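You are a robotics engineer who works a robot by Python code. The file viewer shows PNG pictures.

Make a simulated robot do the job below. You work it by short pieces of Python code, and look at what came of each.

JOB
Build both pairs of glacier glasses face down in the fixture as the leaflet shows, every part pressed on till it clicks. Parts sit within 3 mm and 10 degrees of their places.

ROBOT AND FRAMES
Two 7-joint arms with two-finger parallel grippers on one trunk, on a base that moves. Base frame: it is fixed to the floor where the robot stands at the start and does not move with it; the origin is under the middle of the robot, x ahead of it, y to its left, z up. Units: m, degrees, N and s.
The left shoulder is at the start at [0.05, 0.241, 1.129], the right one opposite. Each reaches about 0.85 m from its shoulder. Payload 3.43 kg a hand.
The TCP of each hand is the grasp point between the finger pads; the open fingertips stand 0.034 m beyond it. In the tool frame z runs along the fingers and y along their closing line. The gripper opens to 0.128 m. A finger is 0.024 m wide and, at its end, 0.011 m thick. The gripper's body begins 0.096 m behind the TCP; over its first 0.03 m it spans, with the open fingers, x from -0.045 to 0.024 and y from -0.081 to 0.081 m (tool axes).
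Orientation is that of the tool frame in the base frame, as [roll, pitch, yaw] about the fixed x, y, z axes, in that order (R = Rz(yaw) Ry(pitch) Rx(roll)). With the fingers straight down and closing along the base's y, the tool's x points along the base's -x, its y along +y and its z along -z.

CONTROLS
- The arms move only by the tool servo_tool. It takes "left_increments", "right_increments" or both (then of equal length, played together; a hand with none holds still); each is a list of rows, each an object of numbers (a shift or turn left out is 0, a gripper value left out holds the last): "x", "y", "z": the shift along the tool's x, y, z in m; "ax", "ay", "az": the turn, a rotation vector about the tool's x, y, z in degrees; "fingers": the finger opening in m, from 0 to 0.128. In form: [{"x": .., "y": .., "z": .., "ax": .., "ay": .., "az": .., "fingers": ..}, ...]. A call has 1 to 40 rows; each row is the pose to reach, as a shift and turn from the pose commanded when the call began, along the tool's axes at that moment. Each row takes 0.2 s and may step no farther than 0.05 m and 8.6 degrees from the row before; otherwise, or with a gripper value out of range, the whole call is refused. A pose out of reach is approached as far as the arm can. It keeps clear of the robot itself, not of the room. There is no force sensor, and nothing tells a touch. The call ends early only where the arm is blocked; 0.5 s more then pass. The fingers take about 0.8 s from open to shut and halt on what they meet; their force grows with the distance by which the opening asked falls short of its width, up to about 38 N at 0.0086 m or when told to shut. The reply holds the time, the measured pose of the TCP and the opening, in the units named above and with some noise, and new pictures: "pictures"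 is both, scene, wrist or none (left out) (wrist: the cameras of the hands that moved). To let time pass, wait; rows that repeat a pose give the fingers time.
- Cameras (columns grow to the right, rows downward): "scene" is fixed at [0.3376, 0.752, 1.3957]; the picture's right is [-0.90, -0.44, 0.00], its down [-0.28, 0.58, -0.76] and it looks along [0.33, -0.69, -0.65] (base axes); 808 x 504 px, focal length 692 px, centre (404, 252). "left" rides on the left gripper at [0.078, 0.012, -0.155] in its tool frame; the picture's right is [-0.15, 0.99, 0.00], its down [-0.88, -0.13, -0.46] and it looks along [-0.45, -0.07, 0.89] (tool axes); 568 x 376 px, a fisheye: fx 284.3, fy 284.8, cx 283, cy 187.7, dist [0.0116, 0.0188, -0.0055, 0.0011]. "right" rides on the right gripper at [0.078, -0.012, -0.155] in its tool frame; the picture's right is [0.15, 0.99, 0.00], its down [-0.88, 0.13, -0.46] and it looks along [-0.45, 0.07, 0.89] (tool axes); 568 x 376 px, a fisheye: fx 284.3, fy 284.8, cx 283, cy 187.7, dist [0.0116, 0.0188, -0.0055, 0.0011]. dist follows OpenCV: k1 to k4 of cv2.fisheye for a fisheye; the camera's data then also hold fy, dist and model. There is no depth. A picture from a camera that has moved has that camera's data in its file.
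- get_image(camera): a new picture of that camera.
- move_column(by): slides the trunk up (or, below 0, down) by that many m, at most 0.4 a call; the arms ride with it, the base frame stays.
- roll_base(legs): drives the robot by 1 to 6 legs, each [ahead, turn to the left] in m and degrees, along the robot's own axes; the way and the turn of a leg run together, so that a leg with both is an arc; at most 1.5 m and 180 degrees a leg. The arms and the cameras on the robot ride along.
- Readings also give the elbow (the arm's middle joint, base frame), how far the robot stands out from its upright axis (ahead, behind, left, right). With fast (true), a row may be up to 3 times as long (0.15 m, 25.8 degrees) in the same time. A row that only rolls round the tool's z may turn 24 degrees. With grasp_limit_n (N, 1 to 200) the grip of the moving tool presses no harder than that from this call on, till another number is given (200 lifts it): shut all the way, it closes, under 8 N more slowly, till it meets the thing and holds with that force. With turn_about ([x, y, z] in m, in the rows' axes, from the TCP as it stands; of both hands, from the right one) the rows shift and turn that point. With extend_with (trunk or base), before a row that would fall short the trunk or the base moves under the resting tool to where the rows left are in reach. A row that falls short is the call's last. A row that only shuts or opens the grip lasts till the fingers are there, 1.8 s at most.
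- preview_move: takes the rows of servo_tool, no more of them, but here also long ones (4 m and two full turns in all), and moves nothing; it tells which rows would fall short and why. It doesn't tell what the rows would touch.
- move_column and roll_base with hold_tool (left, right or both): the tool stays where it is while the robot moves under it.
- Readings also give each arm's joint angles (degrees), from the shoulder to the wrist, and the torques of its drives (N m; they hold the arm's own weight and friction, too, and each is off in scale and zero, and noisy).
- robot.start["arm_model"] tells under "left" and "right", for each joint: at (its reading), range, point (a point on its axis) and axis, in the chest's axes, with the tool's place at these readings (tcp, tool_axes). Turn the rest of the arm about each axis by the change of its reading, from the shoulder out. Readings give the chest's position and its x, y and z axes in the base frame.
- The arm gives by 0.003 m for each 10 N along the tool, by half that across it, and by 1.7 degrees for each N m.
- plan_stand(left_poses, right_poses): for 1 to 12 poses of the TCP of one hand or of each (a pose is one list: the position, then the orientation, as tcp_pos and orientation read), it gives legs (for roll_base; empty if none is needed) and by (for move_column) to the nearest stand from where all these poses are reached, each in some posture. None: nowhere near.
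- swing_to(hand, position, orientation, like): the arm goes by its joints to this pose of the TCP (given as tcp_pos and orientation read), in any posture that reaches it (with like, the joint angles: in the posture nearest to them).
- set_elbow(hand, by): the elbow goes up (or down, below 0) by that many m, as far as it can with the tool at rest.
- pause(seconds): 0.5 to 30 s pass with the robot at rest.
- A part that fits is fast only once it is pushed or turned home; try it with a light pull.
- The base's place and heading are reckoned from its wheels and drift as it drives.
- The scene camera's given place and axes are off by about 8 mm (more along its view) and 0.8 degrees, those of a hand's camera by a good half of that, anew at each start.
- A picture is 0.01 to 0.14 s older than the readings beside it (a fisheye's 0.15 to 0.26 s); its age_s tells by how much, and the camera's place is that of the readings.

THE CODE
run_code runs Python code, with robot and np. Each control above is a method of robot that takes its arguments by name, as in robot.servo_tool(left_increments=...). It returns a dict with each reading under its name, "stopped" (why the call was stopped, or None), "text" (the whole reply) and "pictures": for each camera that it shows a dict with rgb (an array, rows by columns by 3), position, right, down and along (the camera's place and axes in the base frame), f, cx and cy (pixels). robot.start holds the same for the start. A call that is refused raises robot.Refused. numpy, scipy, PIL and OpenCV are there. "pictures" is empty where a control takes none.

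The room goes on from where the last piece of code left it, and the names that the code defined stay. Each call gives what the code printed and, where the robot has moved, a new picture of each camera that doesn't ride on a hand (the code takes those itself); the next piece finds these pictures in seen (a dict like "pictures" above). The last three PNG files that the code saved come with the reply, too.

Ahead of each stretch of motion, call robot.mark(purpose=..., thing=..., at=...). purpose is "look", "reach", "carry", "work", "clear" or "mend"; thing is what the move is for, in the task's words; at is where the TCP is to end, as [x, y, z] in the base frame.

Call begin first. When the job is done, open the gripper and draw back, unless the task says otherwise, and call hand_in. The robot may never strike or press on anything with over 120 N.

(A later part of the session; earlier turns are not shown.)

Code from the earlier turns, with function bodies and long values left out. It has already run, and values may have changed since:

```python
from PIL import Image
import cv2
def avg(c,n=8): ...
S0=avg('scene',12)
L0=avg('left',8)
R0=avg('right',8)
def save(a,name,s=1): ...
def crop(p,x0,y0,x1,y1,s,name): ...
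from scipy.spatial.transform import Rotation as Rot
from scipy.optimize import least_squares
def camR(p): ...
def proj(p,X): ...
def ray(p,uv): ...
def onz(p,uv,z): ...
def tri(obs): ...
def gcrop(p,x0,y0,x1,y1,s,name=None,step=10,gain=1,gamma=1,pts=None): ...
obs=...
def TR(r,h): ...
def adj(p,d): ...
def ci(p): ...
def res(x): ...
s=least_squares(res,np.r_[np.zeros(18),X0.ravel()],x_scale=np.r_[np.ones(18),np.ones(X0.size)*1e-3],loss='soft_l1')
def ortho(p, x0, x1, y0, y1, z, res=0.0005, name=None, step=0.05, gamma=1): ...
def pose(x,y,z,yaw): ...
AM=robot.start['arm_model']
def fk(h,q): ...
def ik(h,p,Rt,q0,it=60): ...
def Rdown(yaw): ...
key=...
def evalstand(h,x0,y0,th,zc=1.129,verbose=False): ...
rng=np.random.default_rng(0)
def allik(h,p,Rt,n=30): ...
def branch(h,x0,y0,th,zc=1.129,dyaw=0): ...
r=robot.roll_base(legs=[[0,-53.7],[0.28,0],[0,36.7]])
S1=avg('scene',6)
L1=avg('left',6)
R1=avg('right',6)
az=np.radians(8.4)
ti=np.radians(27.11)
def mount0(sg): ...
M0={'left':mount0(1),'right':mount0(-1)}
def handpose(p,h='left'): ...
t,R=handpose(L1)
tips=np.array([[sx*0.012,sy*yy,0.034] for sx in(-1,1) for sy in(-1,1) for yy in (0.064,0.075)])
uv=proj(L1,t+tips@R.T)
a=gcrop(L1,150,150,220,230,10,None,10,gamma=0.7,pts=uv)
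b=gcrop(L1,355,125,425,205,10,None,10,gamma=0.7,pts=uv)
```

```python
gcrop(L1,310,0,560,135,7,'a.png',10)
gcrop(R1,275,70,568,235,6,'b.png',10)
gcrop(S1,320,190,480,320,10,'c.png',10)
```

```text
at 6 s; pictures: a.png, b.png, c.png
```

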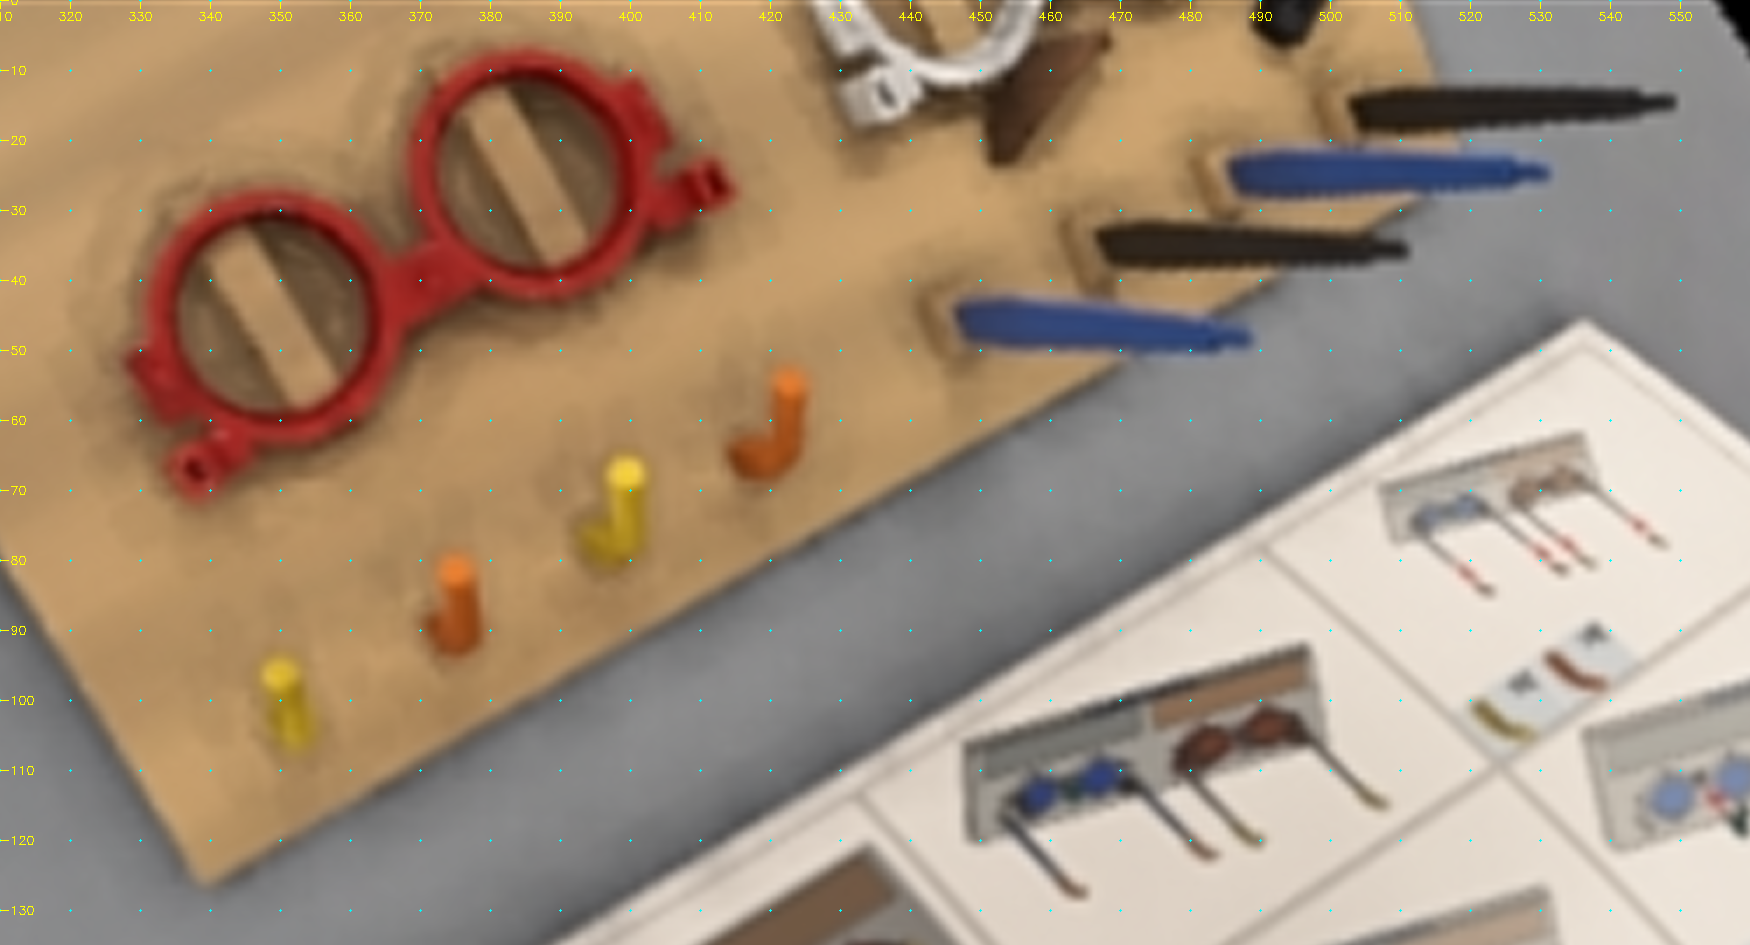

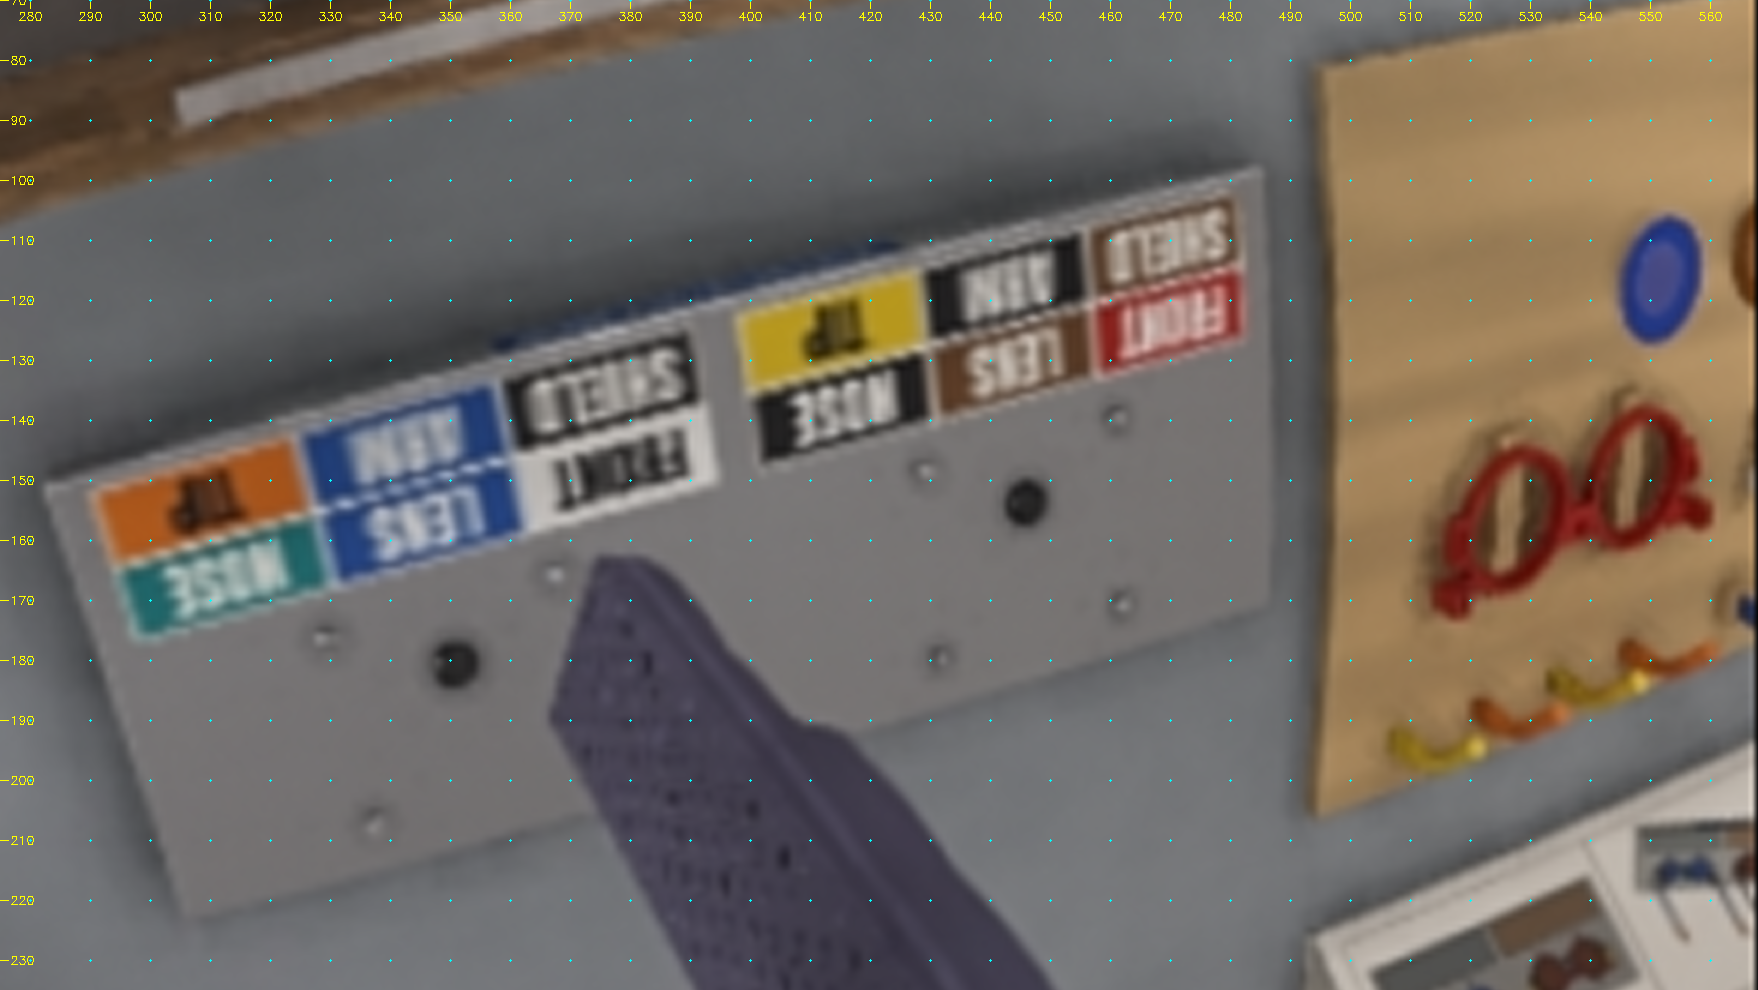

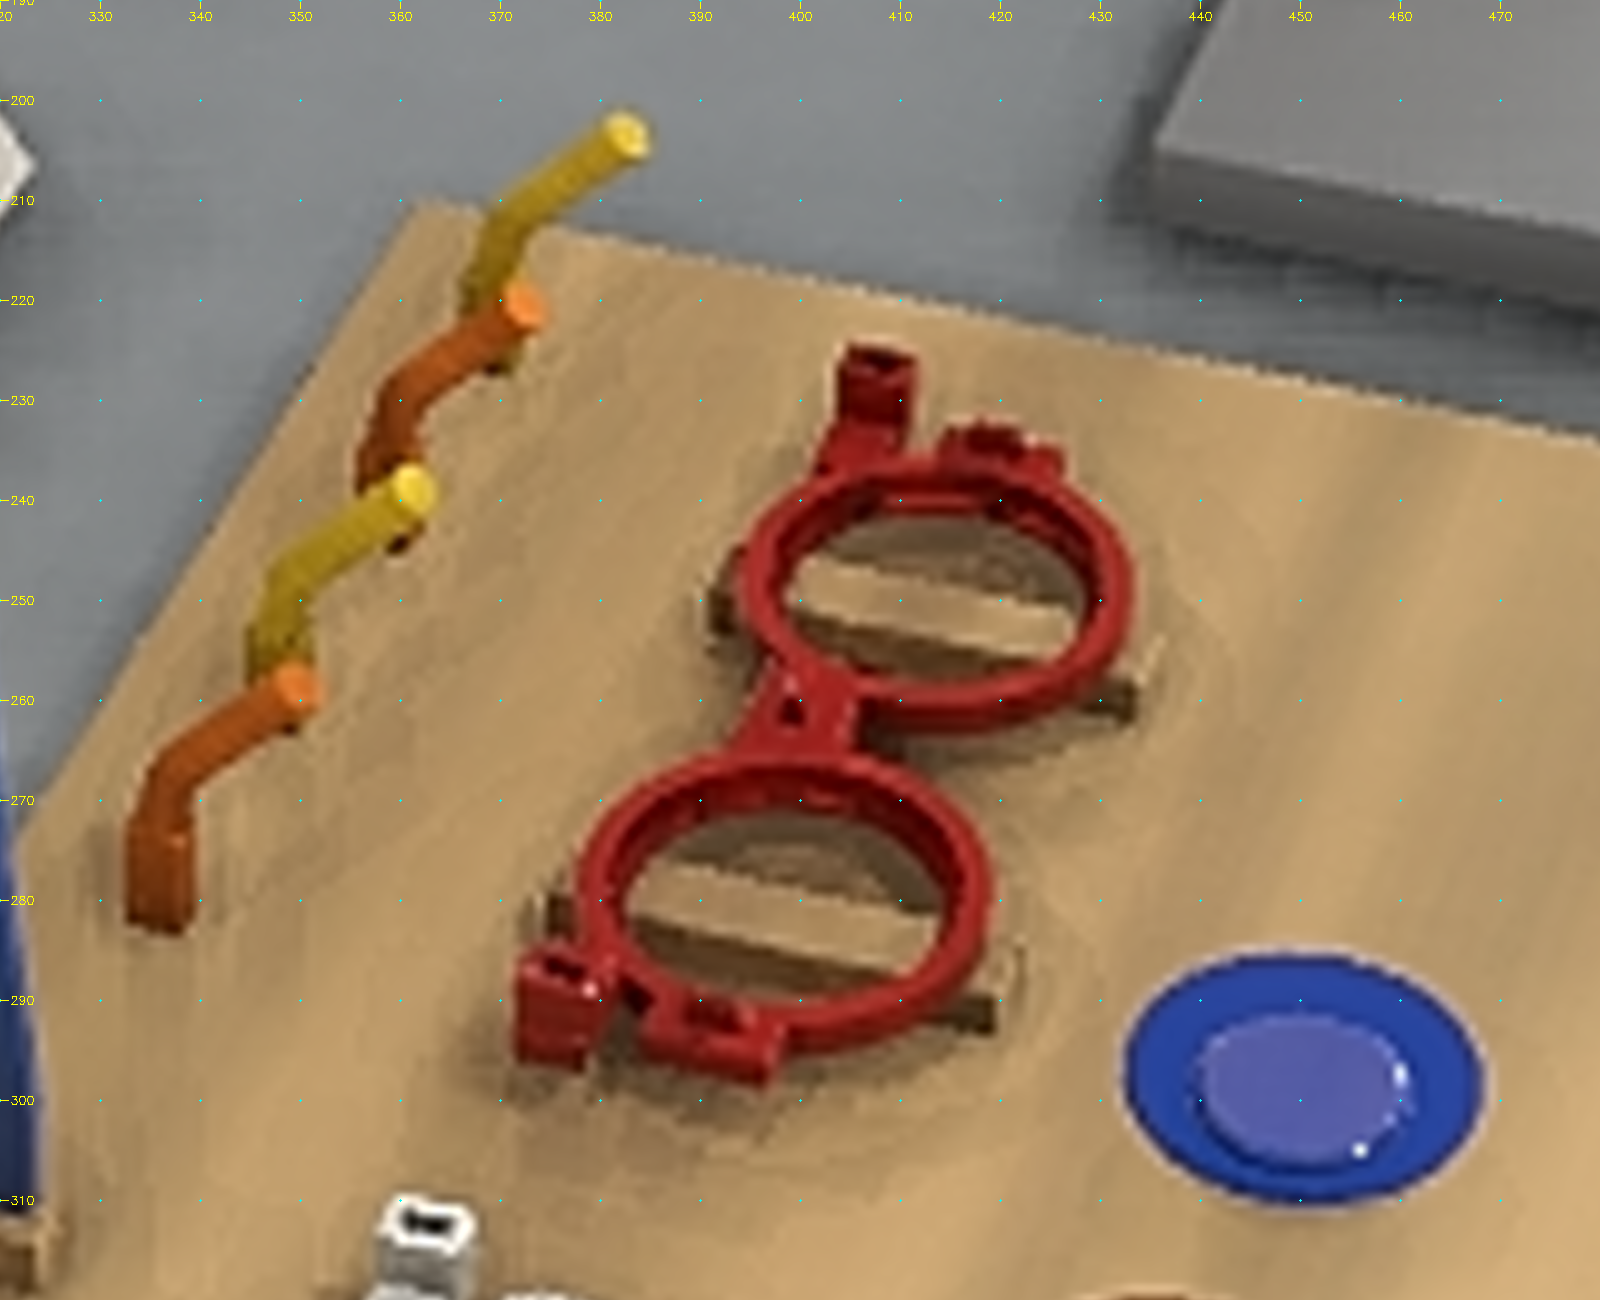

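```python
V={}
def addview(n,p,cam,ep=1): p['cam']=cam; p['ep']=ep; p['name']=n; V[n]=p
addview('S',S1,'scene'); addview('L0',L0,'left',0); addview('R0',R0,'right',0); addview('L1',L1,'left'); addview('R1',R1,'right')
O={}
nm={id(S0):'S',id(L0):'L0',id(R0):'R0'}
for k,o in obs.items():
    if k in('lens_b1',): continue
    O[k]={nm[id(p)]:uv for p,uv in o}
def addo(v,d):
    for k,uv in d.items(): O.setdefault(k,{})[v]=uv
addo('L1',dict(A1=(243,37.6),B1=(160,102.3),C1=(144.5,81.3),D1=(225.5,14.8),A2=(155,107.6),B2=(98.7,161.4),C2=(84.9,144.2),D2=(139.3,87.5),fix_nl=(230.5,7.2),fix_fl=(285,84.8),fix_fr=(126.5,201.3),fix_nr=(80.3,145.5),peg1=(210.8,87.7),peg2=(134.6,151.1),
 rhingeL=(411.6,26.3),rhingeR=(338,67),whingeR=(436.6,13.6),tip1=(422.8,55),tip2=(399.3,67.5),tip3=(375.2,81.6),tip4=(350.2,96.4),arm1=(549,14.6),arm2=(531,24.6),arm3=(511,35.7),arm4=(488.6,48.3),tray_fr=(339.3,126.8),leaf_bl=(536.3,45.5),leaf_br=(360,152.6)))
addo('S',dict(A1=(499.2,211.8),B1=(519.5,155.3),C1=(547.2,159.3),D1=(529.2,217),A2=(521.2,151),B2=(537.6,105.7),C2=(562,109),D2=(548.2,154.8),fix_fl=(435.3,204.5),fix_nl=(531.5,223),fix_nr=(566,107.5),fix_fr=(489.5,95.3),peg1=(489.4,177.1),peg2=(511.5,123),
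 rhingeL=(376.2,286.7),rhingeR=(407.8,225.9),whingeR=(362.7,312.2),tip1=(349.6,258.8),tip2=(361.4,239.1),tip3=(372,220.6),tip4=(382.6,203.5),arm4=(314.2,244),tray_fr=(362.3,210),lens_b1=(450.4,297.8),leaf_bl=(172.5,430),leaf_br=(323.6,206.7)))
addo('R1',dict(A1=(482.4,126.5),B1=(401.9,147.3),C1=(397.5,122.5),D1=(481.3,102.8),A2=(395,150),B2=(297.5,176.8),C2=(290.5,152),D2=(390,125),fix_nl=(485.4,98),fix_fl=(486.6,170.5),fix_fr=(305.8,223.5),fix_nr=(282.3,151),peg1=(446,153.7),peg2=(350.8,180.7),lens_b1=(551.8,116.7),tray_nr=(495.3,81.5),tray_fr=(494.5,206),tip4=(521.2,194.4),tip2=(548.5,183.5),leaf_br=(493.5,226)))
addo('R0',dict(A1=(277.8,217),B1=(186.5,216.3),C1=(182.7,194.5),D1=(278,194.8),C2=(100.5,194)))
addo('L0',dict(A1=(105.2,201.4),D1=(94.6,182.6),B2=(24.5,229.2),C2=(14.6,215.8),peg2=(44.6,235.1)))
for k in ['pinA','pinB','pinC']: O.pop(k)
FING=[('left',(0.012,-0.064,0.034),(193.6,165.2)),('left',(-0.012,-0.064,0.034),(201.3,192.7)),('left',(0.012,0.064,0.034),(372.2,143)),('left',(-0.012,0.064,0.034),(372.8,173)),
      ('right',(0.012,0.064,0.034),(374.7,162.8)),('right',(-0.012,0.064,0.034),(366.6,189.3))]
GROUPS=[['tray_nr','tray_nl','tray_fl','tray_fr'],['lens_b1','lens_b2','lens_br1','lens_br2'],['whingeL','whingeR','rhingeL','rhingeR'],['arm1','arm2','arm3','arm4'],['tip1','tip2','tip3','tip4'],['peg1','peg2'],['A1','B1','C1','D1','A2','B2','C2','D2','fix_nl','fix_fl','fix_fr','fix_nr']]
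CAL=dict(left=np.zeros(6),right=np.zeros(6),scene=s.x[:6].copy(),odo=np.zeros(3)); DV={}; PT={}; SIG={}
def toolcam(h,d=None):
    m,Rm=M0[h]; p=dict(V['L1']); p.update(position=m,right=Rm[:,0],down=Rm[:,1],along=Rm[:,2]); return adj(p,CAL[h] if d is None else d)
def cal(p,C=None,dv=None):
    C=C or CAL; d=np.array(C[p['cam']],float)
    if dv is None: dv=DV.get(p.get('name'))
    if dv is not None: d=d+dv
    q=adj(p,d)
    if p.get('ep',1)==0:
        Rz=Rot.from_euler('z',C['odo'][2],degrees=True).as_matrix()
        q['position']=Rz@q['position']+np.r_[C['odo'][:2]*1e-3,0]
        for k in('right','down','along'): q[k]=Rz@q[k]
    return q
def BA(sp=0.6,sr=0.08,verbose=True,sf=0.7):
    ks=[k for k in O if len(O[k])>=2]; vs=[v for v in V if V[v]['cam']!='scene' and any(v in O[k] for k in ks)]
    for k in ks:
        if k not in PT: PT[k]=tri([(cal(V[v]),uv) for v,uv in O[k].items()])[0]
    idx={v:[i for i,k in enumerate(ks) if v in O[k]] for v in vs+['S']}; UV={v:np.array([O[ks[i]][v] for i in idx[v]]) for v in idx}
    SG={v:np.array([SIG.get((ks[i],v),0.4) for i in idx[v]])[:,None] for v in idx}
    x0=np.r_[CAL['left'],CAL['right'],CAL['scene'],CAL['odo'],np.ravel([DV.get(v,np.zeros(6)) for v in vs]),np.ravel([PT[k] for k in ks])*1e3]
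    n=21+6*len(vs)
    def f(x,rep=False):
        C=dict(left=x[:6],right=x[6:12],scene=x[12:18],odo=x[18:21]); D=dict(zip(vs,x[21:n].reshape(-1,6))); X=x[n:].reshape(-1,3)*1e-3; r=[]
        for v in idx:
            e=proj(cal(V[v],C,D.get(v,np.zeros(6))),X[idx[v]])-UV[v]; r.append((e/SG[v]).ravel())
            if rep: print(v,'rms %.2f'%np.sqrt((e**2).mean()),D.get(v,np.zeros(1)).round(2),[(ks[i],tuple(ee.round(1).tolist())) for i,ee in zip(idx[v],e) if np.abs(ee).max()>0.9])
        TC={h:toolcam(h,C[h]) for h in('left','right')}
        for h,P_,uv in FING:
            e=proj(TC[h],P_)-uv; r.append(e/sf)
            if rep: print('fing',h,P_,e.round(1))
        r+=[x[:6]/[3,3,4,.4,.4,.4],x[6:12]/[3,3,4,.4,.4,.4],x[12:18]/[10,10,10,.8,.8,.8],x[18:21]/[10,10,1]]
        r.append((x[21:n].reshape(-1,6)/[sp,sp,sp,sr,sr,sr]).ravel())
        for g in GROUPS:
            z=np.array([X[ks.index(k),2] for k in g if k in ks])
            if len(z)>1: r.append((z-z.mean())/0.0003)
        return np.concatenate(r)
    s=least_squares(f,x0,loss='soft_l1',max_nfev=25); x=s.x
    CAL.update(left=x[:6],right=x[6:12],scene=x[12:18],odo=x[18:21]); DV.update(zip(vs,x[21:n].reshape(-1,6))); PT.update(zip(ks,x[n:].reshape(-1,3)*1e-3))
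    if verbose:
        f(x,True); print({k:v.round(2) for k,v in CAL.items()})
        cov=np.linalg.inv(s.jac.T@s.jac); print('sd left',np.sqrt(np.diag(cov))[:6].round(2))
BA()
for k,v in PT.items(): print(k,v)
```

```text
L0 rms 0.42 [ 0.17  0.15 -0.01 -0.01  0.04 -0.01] [('rhingeL', (-0.5, 1.5)), ('fix_nl', (-1.3, 0.4)), ('B2', (-0.9, 0.5))]
R0 rms 0.43 [-0.13 -0.23  0.03  0.03 -0.    0.01] [('D1', (-1.2, 0.1))]
L1 rms 0.18 [-0.07 -0.23 -0.07  0.02 -0.06  0.01] []
R1 rms 0.23 [ 0.05  0.29  0.03 -0.02 -0.   -0.  ] []
S rms 0.20 [0.] []
fing left (0.012, -0.064, 0.034) [-0.  -0.2]
fing left (-0.012, -0.064, 0.034) [0.6 1.3]
fing left (0.012, 0.064, 0.034) [-0.2 -1. ]
fing left (-0.012, 0.064, 0.034) [-0.3  0.3]
fing right (0.012, 0.064, 0.034) [ 0.1 -0.9]
fing right (-0.012, 0.064, 0.034) [-0.1  1.1]
{'left': array([ 1.45, -1.62,  4.46,  0.12, -0.43, -0.64]), 'right': array([-2.78,  1.67,  0.12,  0.16, -0.06,  0.21]), 'scene': array([ 6.19, -6.28,  7.76,  0.77,  0.68, -0.4 ]), 'odo': array([-3.52, -2.15, -0.57])}
sd left [0.66 0.72 0.92 0.18 0.16 0.18]
tray_nr [ 0.4803 -0.0221  0.7869]
tray_nl [0.4267 0.3721 0.7871]
tray_fl [0.6917 0.4071 0.7871]
lens_b2 [0.5334 0.2705 0.7968]
lens_br1 [0.5423 0.2056 0.7968]
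lens_br2 [0.5245 0.3356 0.7968]
whingeL [0.6129 0.3535 0.8093]
whingeR [0.631  0.2233 0.8094]
rhingeL [0.6373 0.1755 0.8092]
arm1 [0.6677 0.365  0.9016]
arm2 [0.6738 0.3208 0.9017]
arm3 [0.6799 0.2767 0.9017]
tip1 [0.6793 0.1668 0.833 ]
tip2 [0.6845 0.1254 0.8331]
tip3 [0.6906 0.084  0.8331]
peg1 [ 0.6009 -0.1364  0.7996]
fix_nl [ 0.507  -0.0542  0.7979]
A1 [ 0.5575 -0.0586  0.7982]
B1 [ 0.5795 -0.2227  0.7981]
C1 [ 0.5357 -0.2293  0.7981]
D1 [ 0.5142 -0.0654  0.7983]
A2 [ 0.5818 -0.2354  0.7982]
B2 [ 0.6041 -0.4008  0.798 ]
C2 [ 0.5603 -0.4063  0.7982]
D2 [ 0.5385 -0.2428  0.7982]
fix_fl [ 0.6482 -0.0348  0.798 ]
fix_fr [ 0.6975 -0.3993  0.7981]
fix_nr [ 0.5565 -0.4184  0.7981]
peg2 [ 0.6251 -0.3143  0.7996]
rhingeR [0.655  0.0459 0.8094]
tip4 [0.6961 0.0428 0.8331]
arm4 [0.6859 0.2325 0.9017]
tray_fr [0.7449 0.0146 0.7872]
leaf_bl [0.7395 0.4444 0.7844]
leaf_br [0.8019 0.0305 0.7853]
lens_b1 [0.551  0.1403 0.7968]
at 6 s; pictures: none, as the robot has not moved
```

```python
PSI=7.73
RW=Rot.from_euler('z',PSI,degrees=True).as_matrix()
def W(u,v=None,z=None):
    X=np.asarray(u,float) if v is None else np.stack(np.broadcast_arrays(u,v,z),-1)
    return X@RW.T*1e-3
def U(X): return np.asarray(X)@RW*1e3
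def orth(p,u0,u1,v0,v1,z,res=0.1,name=None,step=10,gamma=1,pts=None,raw=False,gain=1):
    # mm, bench axes: up = +u, left = +v
    q=cal(p); us=np.arange(u1,u0,-res); vs=np.arange(v1,v0,-res)
    uv=proj(q,W(us[:,None],vs[None,:],z)).astype(np.float32)
    b=cv2.remap(p['rgb'].astype(np.float32),uv[...,0],uv[...,1],cv2.INTER_CUBIC)
    if raw: return b
    b=(255*(np.clip(b*gain,0,255)/255)**gamma).astype(np.uint8).copy()
    if step:
        for x in np.arange(np.ceil(u0/step)*step,u1,step):
            Y=int(round((u1-x)/res)); cv2.putText(b,'%g'%x,(2,Y+4),0,0.4,(255,255,0),1)
            for y in np.arange(np.ceil(v0/step)*step,v1,step):
                cv2.circle(b,(int(round((v1-y)/res)),Y),1,(0,255,255),-1)
        for y in np.arange(np.ceil(v0/step)*step,v1,step):
            cv2.putText(b,'%g'%y,(int((v1-y)/res)-12,12),0,0.4,(255,255,0),1)
    if pts is not None:
        for P_ in np.reshape(pts,(-1,3)):
            a=U(onz(q,proj(q,W(P_)),z*1e-3))
            cv2.circle(b,(int(round((v1-a[1])/res*16)),int(round((u1-a[0])/res*16))),20,(0,255,0),-1,cv2.LINE_AA,4)
    if name: Image.fromarray(b).save(name)
    return b
def vs_(L,name):
    w=max(a.shape[1] for a in L); Image.fromarray(np.vstack([np.pad(a,((0,4),(0,w-a.shape[1]),(0,0))) for a in L])).save(name)
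def hs_(L,name=None):
    h=max(a.shape[0] for a in L); b=np.hstack([np.pad(a,((0,h-a.shape[0]),(0,4),(0,0))) for a in L])
    if name: Image.fromarray(b).save(name)
    return b
for k,v in PT.items(): print(k,U(v).round(1),end='; ')
vs_([orth(V[n],595,675,-55,105,800,0.12,gamma=0.8) for n in ['L1','S']],'a.png')
vs_([orth(V[n],530,650,-500,-110,800,0.25) for n in ['L1','S','R1']],'b.png')
```

```text
tray_nr [473.  -86.5 786.9]; tray_nl [472.9 311.4 787.1]; tray_fl [740.2 310.4 787.1]; lens_b2 [564.9 196.3 796.8]; lens_br1 [565.  130.8 796.8]; lens_br2 [564.8 262.  796.8]; whingeL [654.8 267.8 809.3]; whingeR [655.3 136.4 809.4]; rhingeL [655.1  88.2 809.2]; arm1 [710.7 271.8 901.6]; arm2 [710.8 227.2 901.7]; arm3 [710.9 182.7 901.7]; tip1 [695.6  73.9 833. ]; tip2 [695.1  32.2 833.1]; tip3 [695.6  -9.7 833.1]; peg1 [ 577.  -216.   799.6]; fix_nl [ 495.1 -121.9  797.9]; A1 [ 544.6 -133.1  798.2]; B1 [ 544.2 -298.6  798.1]; C1 [ 500.  -299.3  798.1]; D1 [ 500.7 -134.   798.3]; A2 [ 544.8 -311.5  798.2]; B2 [ 544.7 -478.4  798. ]; C2 [ 500.6 -478.   798.2]; D2 [ 501.  -313.1  798.2]; fix_fl [ 637.6 -121.7  798. ]; fix_fr [ 637.5 -489.5  798.1]; fix_nr [ 495.2 -489.5  798.1]; peg2 [ 577.1 -395.5  799.6]; rhingeR [655.2 -42.6 809.4]; tip4 [695.5 -51.3 833.1]; arm4 [710.9 138.1 901.7]; tray_fr [740.1 -85.8 787.2]; leaf_bl [792.5 340.9 784.4]; leaf_br [798.7 -77.7 785.3]; lens_b1 [564.9  64.9 796.8];
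at 6 s; pictures: a.png, b.png
```

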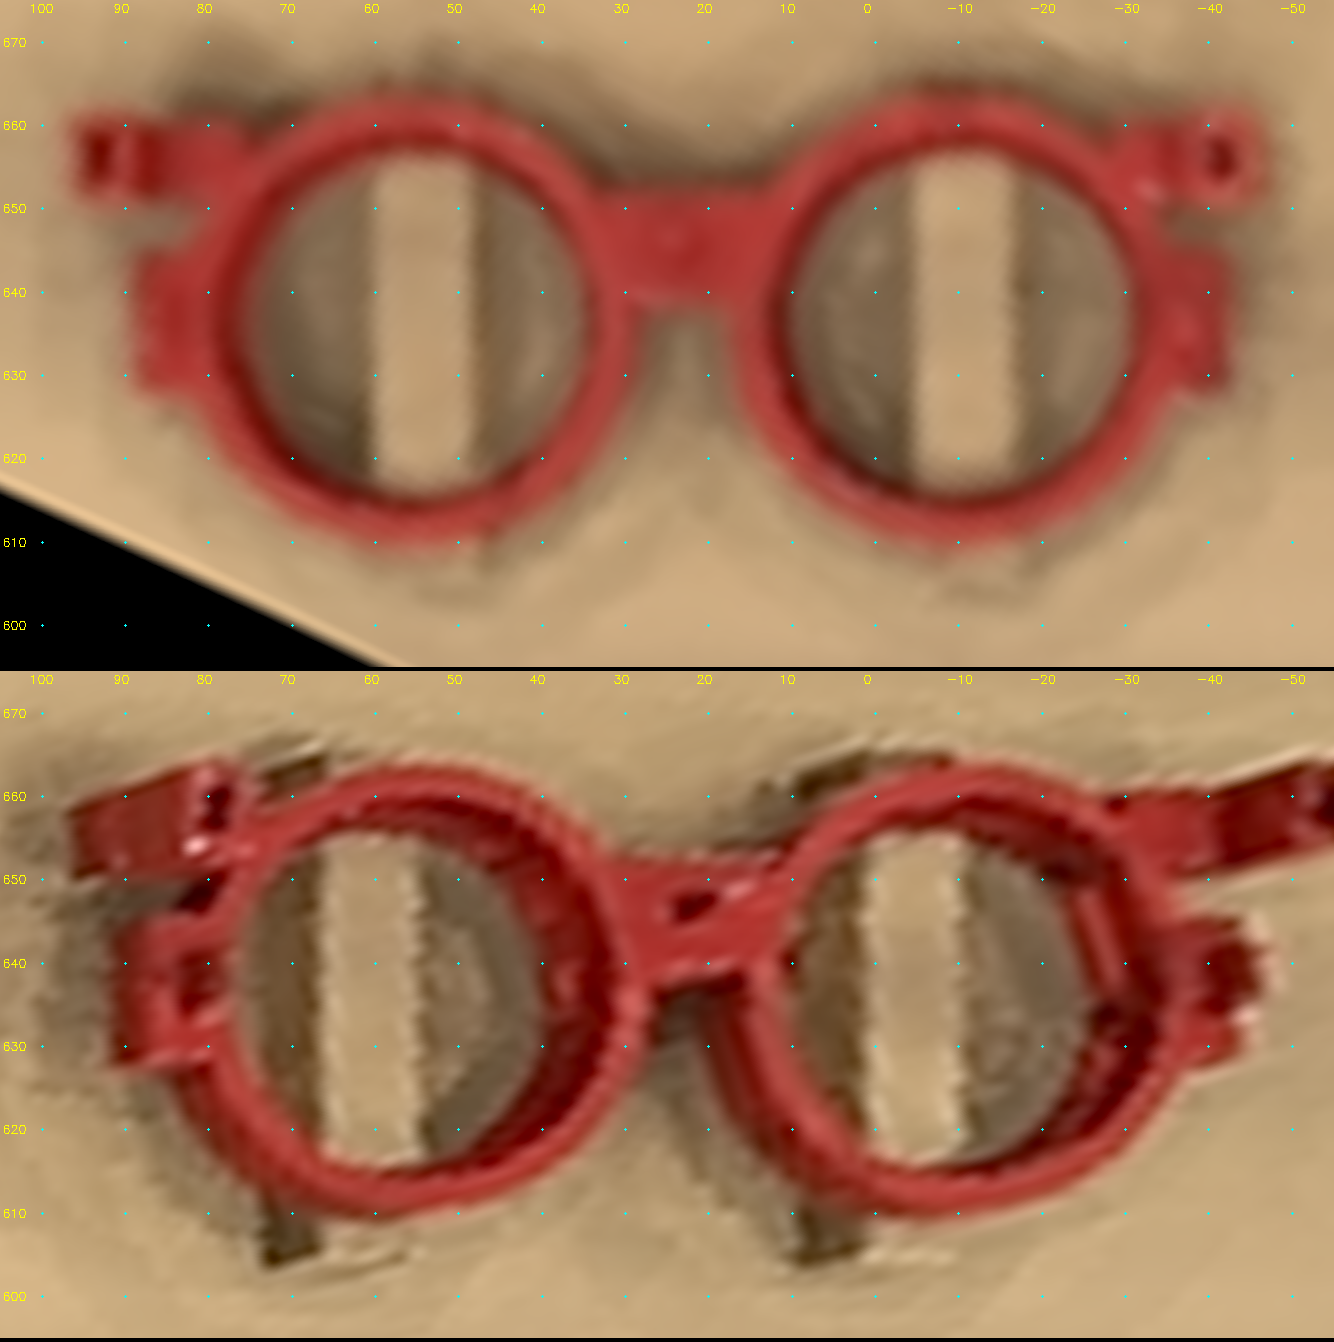

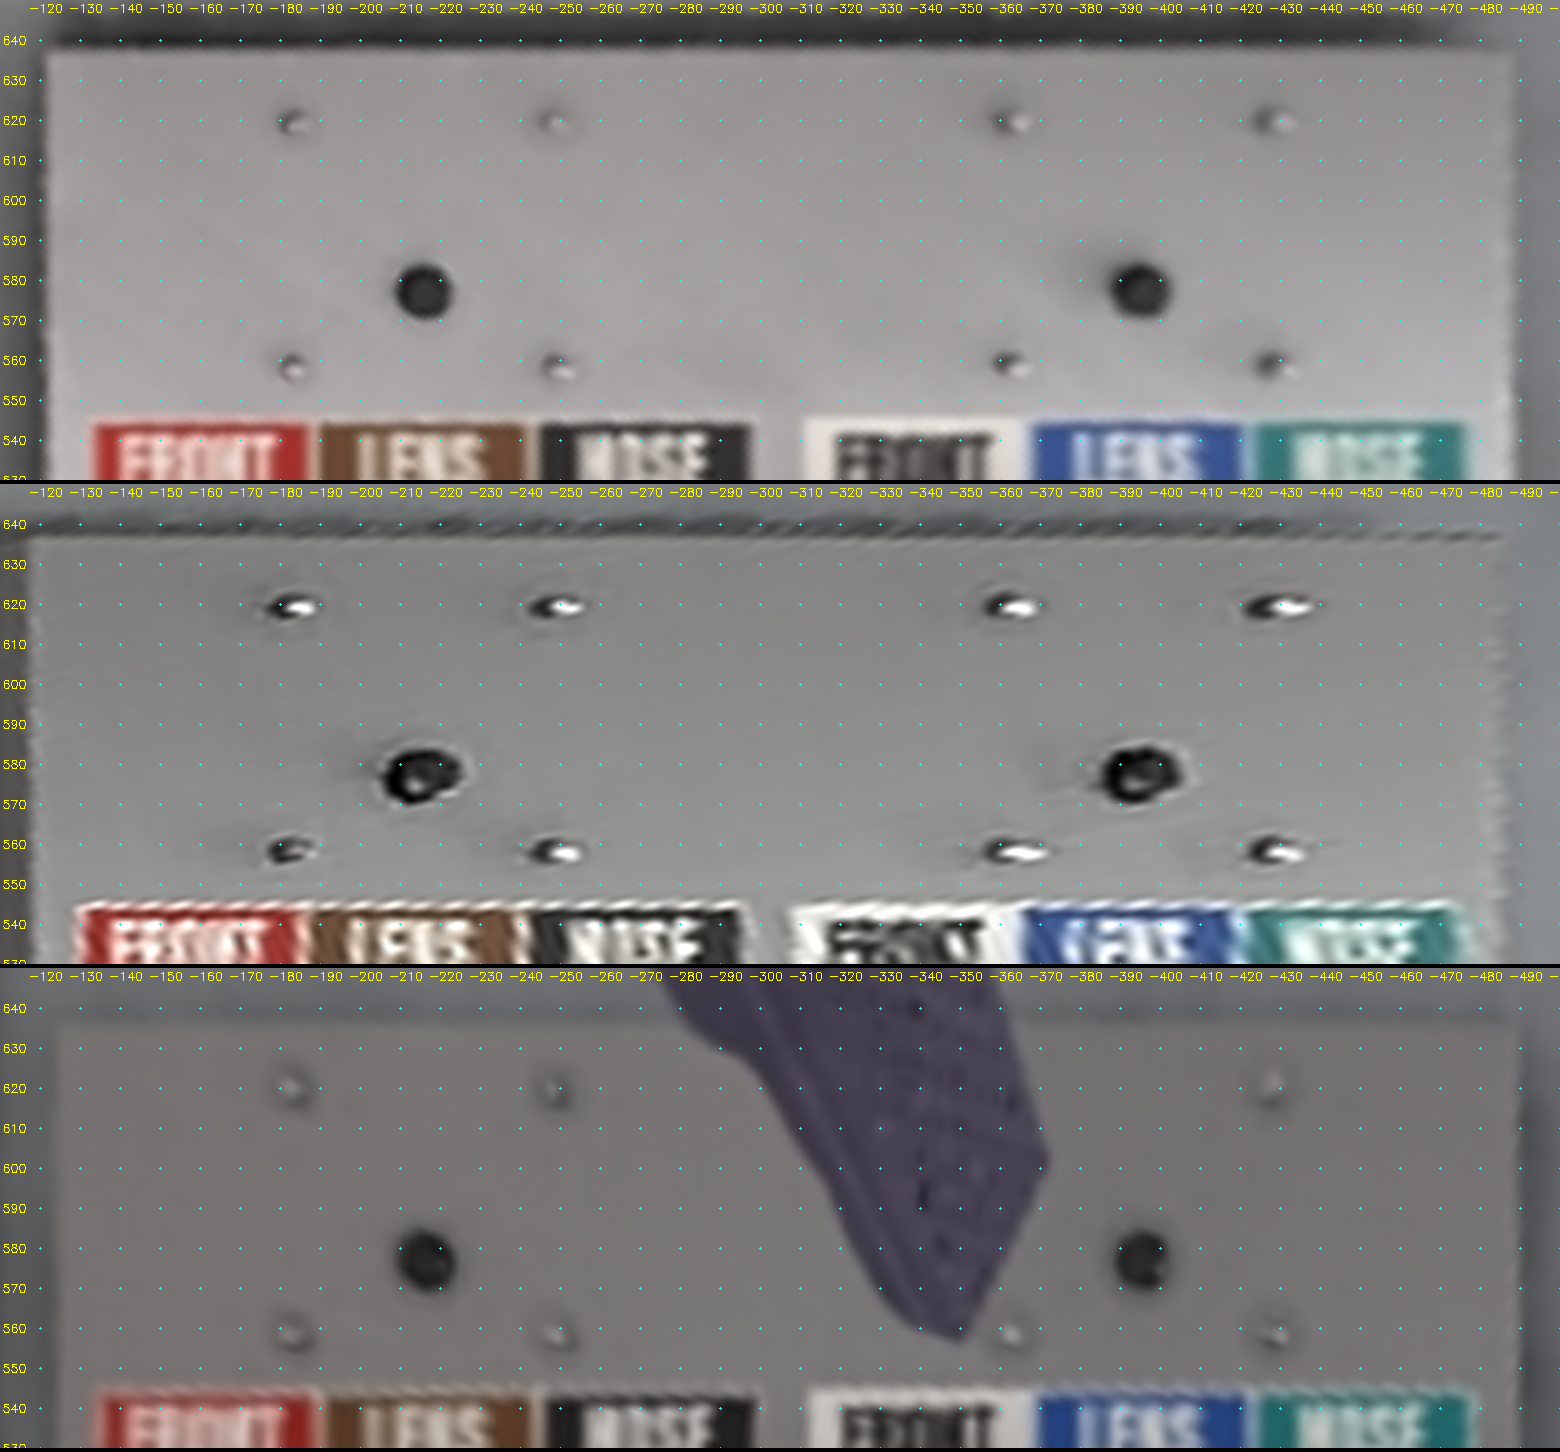

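```python
import time
CMD={'left':handpose(L1,'left'),'right':handpose(R1,'right')}
def Rt(yaw=0,tilt=0,roll=0):
    # yaw from the bench's axis; tilt about the closing line (fingers lean ahead)
    return Rdown(PSI+yaw)@Rot.from_euler('yx',[-tilt,roll],degrees=True).as_matrix()
def wp(u,v,z,yaw=0,f=None,sp=220,tilt=0,roll=0,hold=0):
    # z is the height of the FINGERTIPS' end, mm
    R=Rt(yaw,tilt,roll); return dict(t=W(u,v,z)-R[:,2]*0.034,R=R,f=f,sp=sp,hold=hold)
def tipof(t,R):
    P_=U(t+R[:,2]*0.034); e=Rot.from_matrix(Rdown(PSI).T@R).as_euler('xyz',degrees=True)
    return np.r_[P_,-e[2],-e[1],e[0]]
def plan(h,wps,blend=0.5,start=None):
    t0,R0_=start or CMD[h]; T=[0]; Pn=[t0]; Rn=[R0_]; ev=[]
    for w in wps:
        d=np.linalg.norm(w['t']-Pn[-1])*1e3; a=np.degrees(np.linalg.norm(Rot.from_matrix(Rn[-1].T@w['R']).as_rotvec()))
        if w['f'] is not None: ev.append((T[-1],w['f']))
        T.append(T[-1]+max(d/w['sp'],a/38,1e-3)); Pn.append(w['t']); Rn.append(w['R'])
        if w['hold']: T.append(T[-1]+w['hold']); Pn.append(w['t']); Rn.append(w['R'])
    T=np.array(T); n=int(np.ceil((T[-1]+blend)/0.2-1e-6)); sc=(T[-1]+blend)/(n*0.2)
    rv=[Rot.from_matrix(R0_.T@R).as_rotvec() for R in Rn]
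    for i in range(1,len(rv)):
        a=np.linalg.norm(rv[i])
        if a>1e-6:
            alt=rv[i]*(1-2*np.pi/a)
            if np.linalg.norm(alt-rv[i-1])<np.linalg.norm(rv[i]-rv[i-1]): rv[i]=alt
    Q=np.c_[(np.array(Pn)-t0)@R0_,np.degrees(rv)]; rows=[]
    for k in range(1,n+1):
        tt=k*0.2*sc-np.linspace(0,blend,21)
        q=[float(np.interp(tt,T,Q[:,j]).mean()) for j in range(6)]
        row=dict(zip(['x','y','z','ax','ay','az'],q))
        for (te,f) in ev:
            if te+(blend if te>0 else 0)*0.5<=k*0.2*sc: row['fingers']=f*1e-3
        rows.append(row)
    return rows,(Pn[-1],Rn[-1])
LOG=[]
def go(wps,h='left',other=None,blend=0.5,show=True,**kw):
    rows,end=plan(h,wps,blend); a={h+'_increments':rows}; ends={h:end}
    if other:
        h2='right' if h=='left' else 'left'; rows2,ends[h2]=plan(h2,other,blend)
        n=max(len(rows),len(rows2)); a={h+'_increments':rows+[rows[-1]]*(n-len(rows)),h2+'_increments':rows2+[rows2[-1]]*(n-len(rows2))}
    r=robot.servo_tool(**a,**kw); CMD.update(ends); LOG.append(r); global LAST; LAST=r
    if r['stopped']: print('STOPPED',r['stopped'],r['text'])
    if show: print('t',r['t'],'rows',len(rows),'cmd',tipof(*CMD[h]).round(2),'read',tipof(*TR(r,h)).round(1),'w',r[h+'_gripper_width'],'q',r[h+'_joint angles'],'chest',r['chest position'][2])
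    return r
def mark(purpose,thing,w): robot.mark(purpose=purpose,thing=thing,at=[float(x) for x in w['t']])
def prev(wps,h='left'):
    t0,R0_=CMD[h]; rows=[dict(zip(['x','y','z','ax','ay','az'],map(float,np.r_[(w['t']-t0)@R0_,np.degrees(Rot.from_matrix(R0_.T@w['R']).as_rotvec())]))) for w in wps]
    print(robot.preview_move(**{h+'_increments':rows})['text'])
NV=[0]
def snap(n=4,cam='left',name=None):
    time.sleep(0.3); p=avg(cam,n); NV[0]+=1; name=name or 'v%d'%NV[0]; addview(name,p,cam)
    if cam!='scene':
        p['cmd']=tipof(*CMD[cam]); p['tip']=tipof(*handpose(p,cam)); print(name,'cam-tip',p['tip'].round(2),'minus cmd',(p['tip']-p['cmd']).round(2))
    return p
print(tipof(*CMD['left']),tipof(*CMD['right']))
print(tipof(wp(600,0,800,20,tilt=10)['t'],wp(600,0,800,20,tilt=10)['R']), Rt(0,10)[:,2])
prev([wp(636.5,23,860),wp(636.5,23,796),wp(636.5,23,860),wp(589,-216,860),wp(589,-216,800),wp(589,-216,860),wp(636,202,860),wp(636,202,796),wp(636,202,860),wp(589,-395,860),wp(607,-461,800),wp(607,-461,960),wp(711,272,960),wp(711,272,830)])
prev([wp(400,-640,1000,20)],'right')
```

```text
[ 664.0505 -138.6709 1041.6806  -25.2576    0.0476   -0.0076] [ 427.4047 -464.5825 1029.4013  -25.3698   -0.0879   -0.0226]
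[600.   0. 800.  20.  10.   0.] [ 0.1721  0.0234 -0.9848]
every row is in reach
every row is in reach
at 6 s; pictures: scene
```

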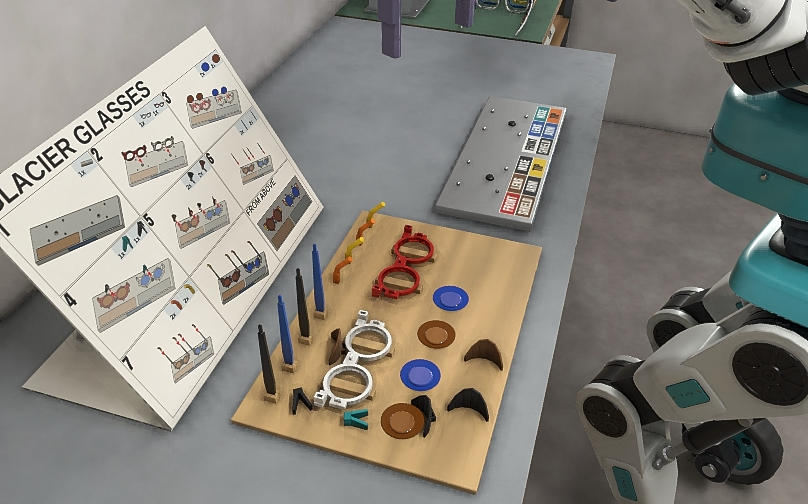

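```python
w=wp(636.5,23,835,0,f=42)
mark("reach","red front",w)
go([wp(636.5,23,880,0,f=42),dict(w,sp=120)],other=[wp(400,-640,1000,20)])
p=snap(6); save(p['rgb'],'a.png',3)
orth(p,595,675,-55,105,800.5,0.1,'b.png',gamma=0.8)
```

```text
t 8.5 rows 10 cmd [636.5  23.  835.   -0.   -0.    0. ] read [633.5  25.1 832.9  -0.   -0.2  -0. ] w 0.0424 q [-20.6, 83.4, 19.9, 113.1, 84.2, -91.8, 46.0] chest 1.1285
v1 cam-tip [635.15  25.26 832.35   0.    -0.13   0.08] minus cmd [-1.35  2.26 -2.65  0.   -0.13  0.08]
at 9 s; pictures: scene, a.png, b.png
```

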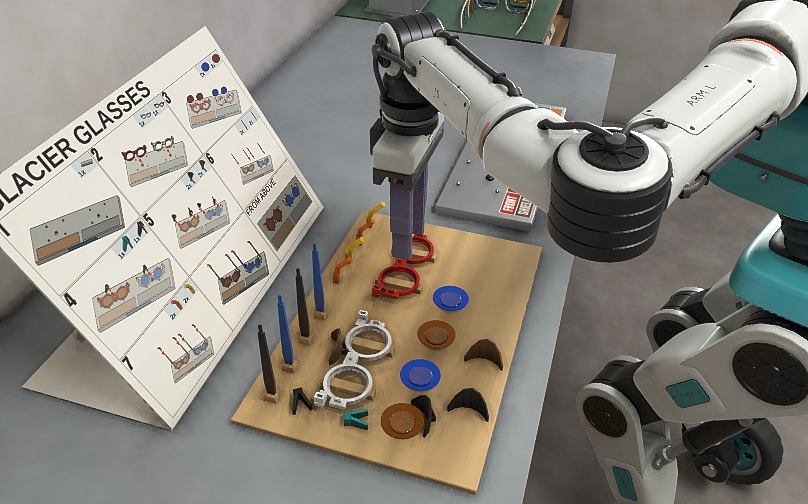

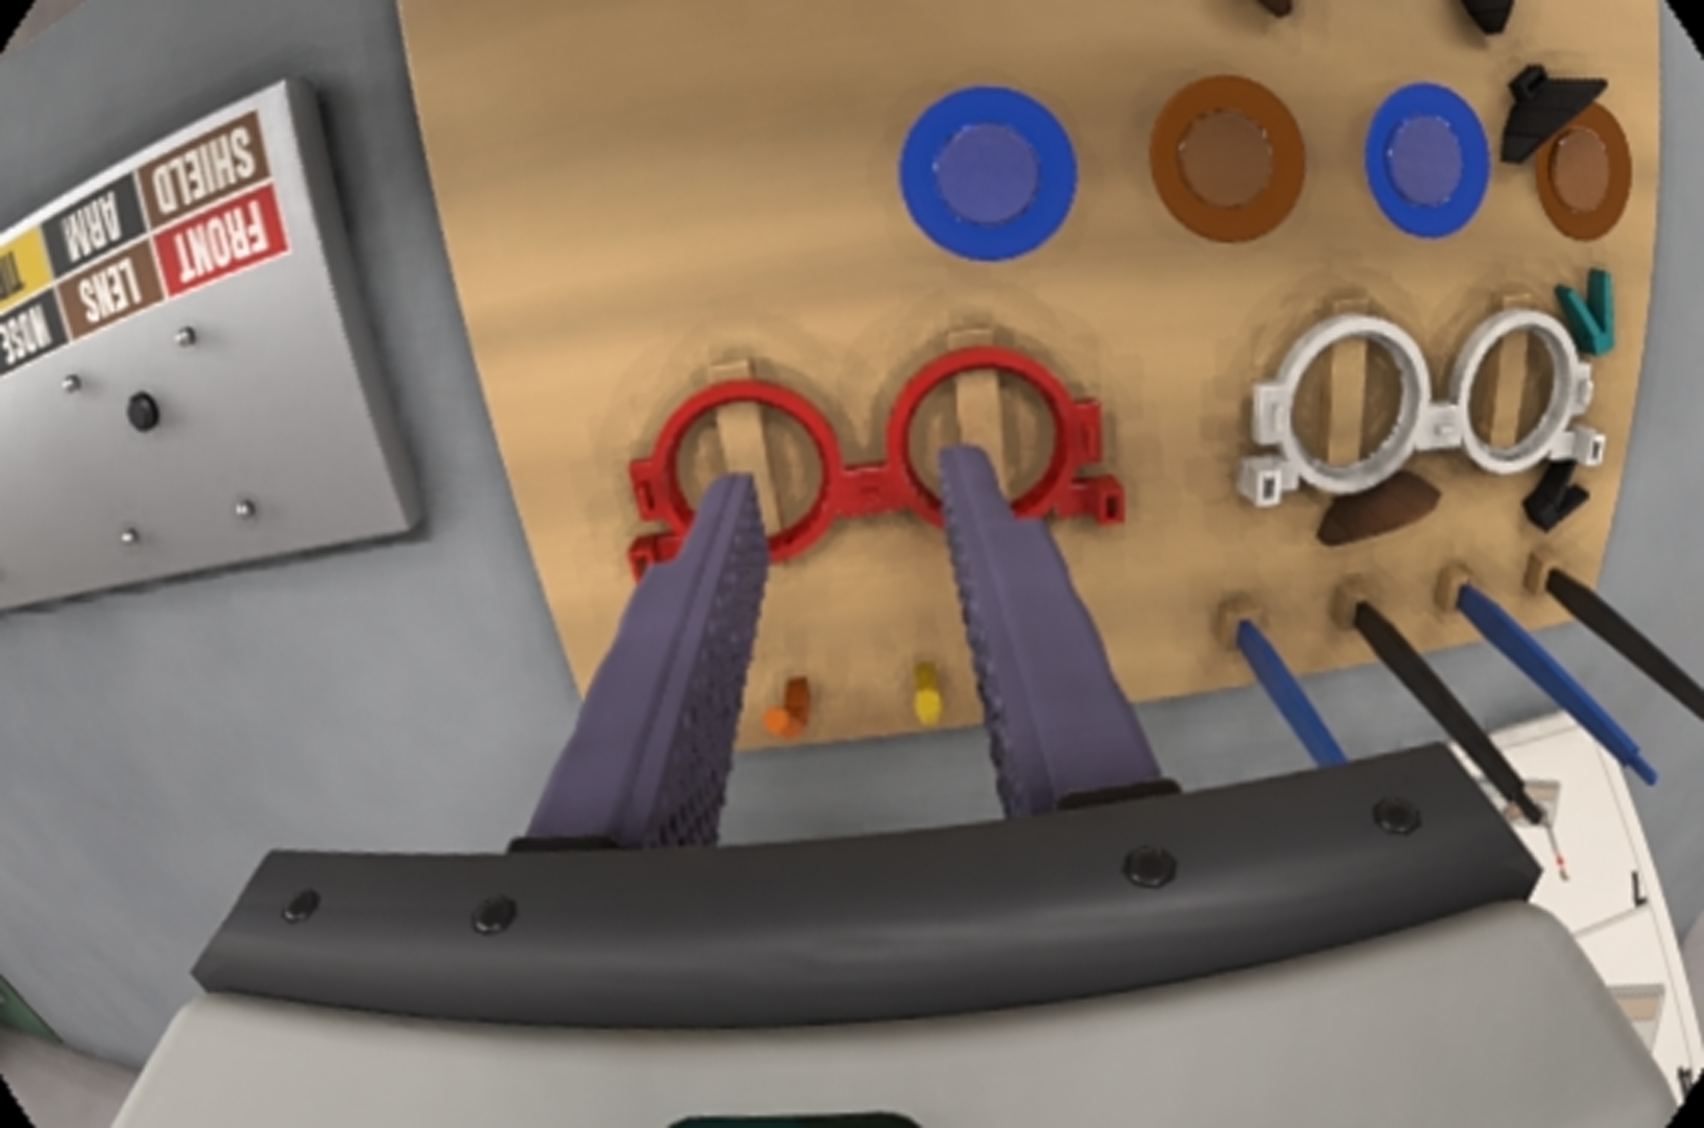

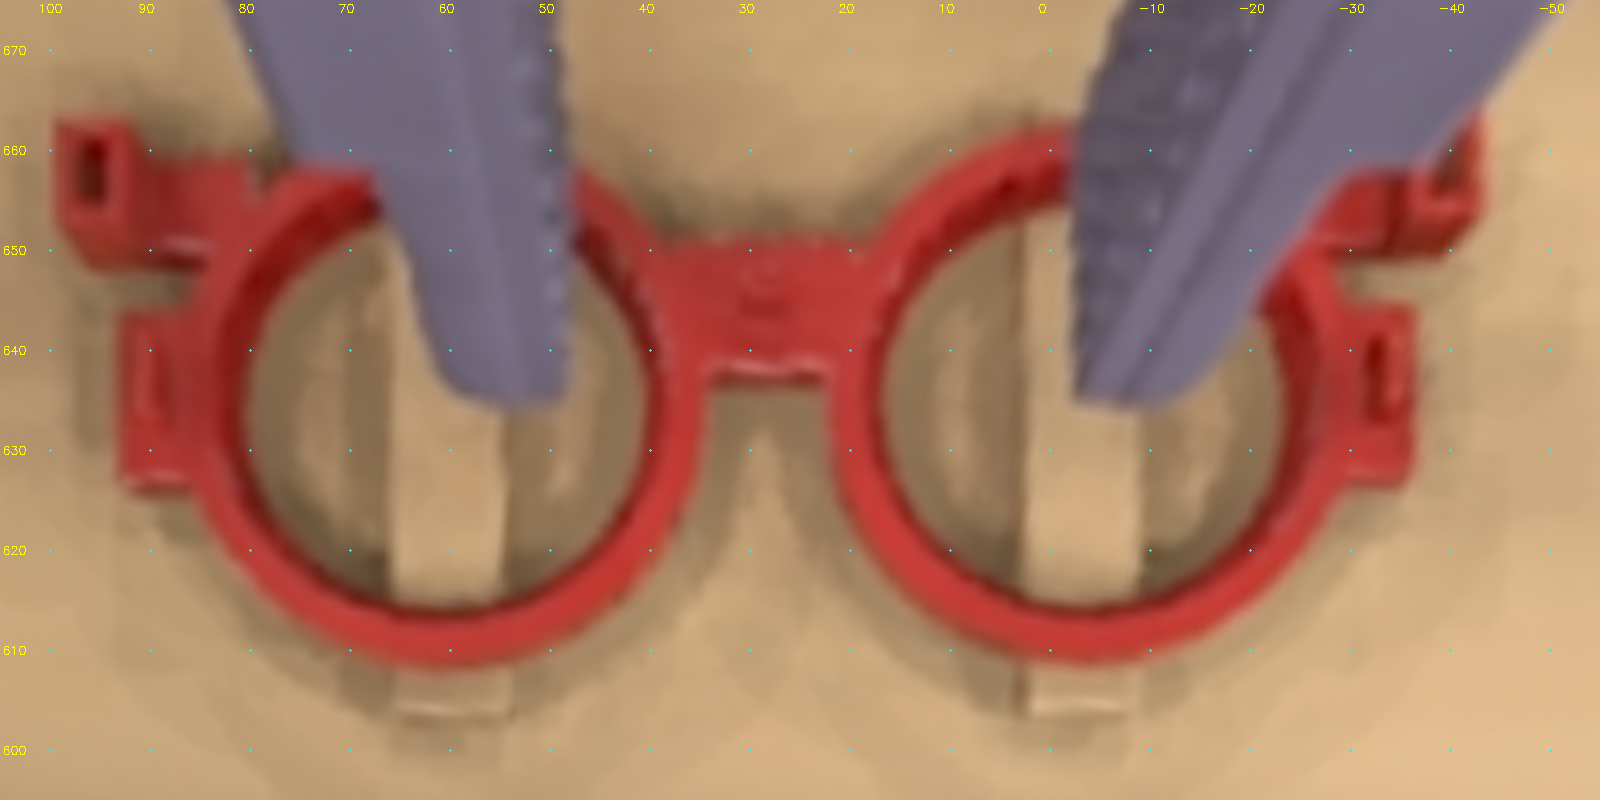

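```python
for i in range(3):
    q=robot.get_image(camera='left')['pictures']['left']; print(tipof(*handpose(q)), q['age_s'], np.abs(q['rgb']-V['v1']['rgb']).mean())
print(LAST['text'])
p=V['v1']; uv=proj(cal(p),np.array(list(PT.values())))
gcrop(p,0,10,290,260,6,'a.png',10,pts=uv); gcrop(p,280,10,568,290,6,'b.png',10,pts=uv)
S2=snap(4,'scene'); gcrop(S2,350,150,470,310,8,'c.png',10)
```

```text
[635.1547  25.2556 832.351    0.0011  -0.1332   0.0789] 0.199 3.8311524
[635.1547  25.2556 832.351    0.0011  -0.1332   0.0789] 0.199 3.1702724
[635.1547  25.2556 832.351    0.0011  -0.1332   0.0789] 0.199 4.28458
t: 8.5
left_tcp_pos: [0.6245, 0.1101, 0.8669]
left_orientation: [180.0, -0.2, -172.3]
left_gripper_width: 0.0424
left_joint angles: [-20.6, 83.4, 19.9, 113.1, 84.2, -91.8, 46.0]
left_joint torques: [5.67, 10.59, 5.93, 1.11, -0.14, -0.04, 0.14]
left_elbow: [0.376, 0.2801, 1.0935]
right_tcp_pos: [0.4819, -0.5771, 1.0333]
right_orientation: [179.9, 0.0, -152.5]
right_gripper_width: 0.128
right_joint angles: [103.5, 51.6, -80.5, 107.7, -75.4, 106.1, -166.2]
right_joint torques: [12.8, -0.76, 6.63, -1.79, -0.05, -0.13, 0.09]
right_elbow: [0.2523, -0.7525, 1.1814]
left joints allow a turn about the tool's z of: [210.0, -130.0]
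right joints allow a turn about the tool's z of: [350.0, 0.0]
trunk travel left (down, up): [-0.3, 0.101]
robot x, y, heading: [0.1582, -0.2267, -17.5]
stands out: [0.483, 0.28, 0.611, 0.537]
chest position: [0.1576, -0.2267, 1.1285]
chest axes: [[0.9535, -0.3015, 0.0], [0.3015, 0.9535, 0.0], [0.0, 0.0, 1.0]]
at 9 s; pictures: a.png, b.png, c.png
```

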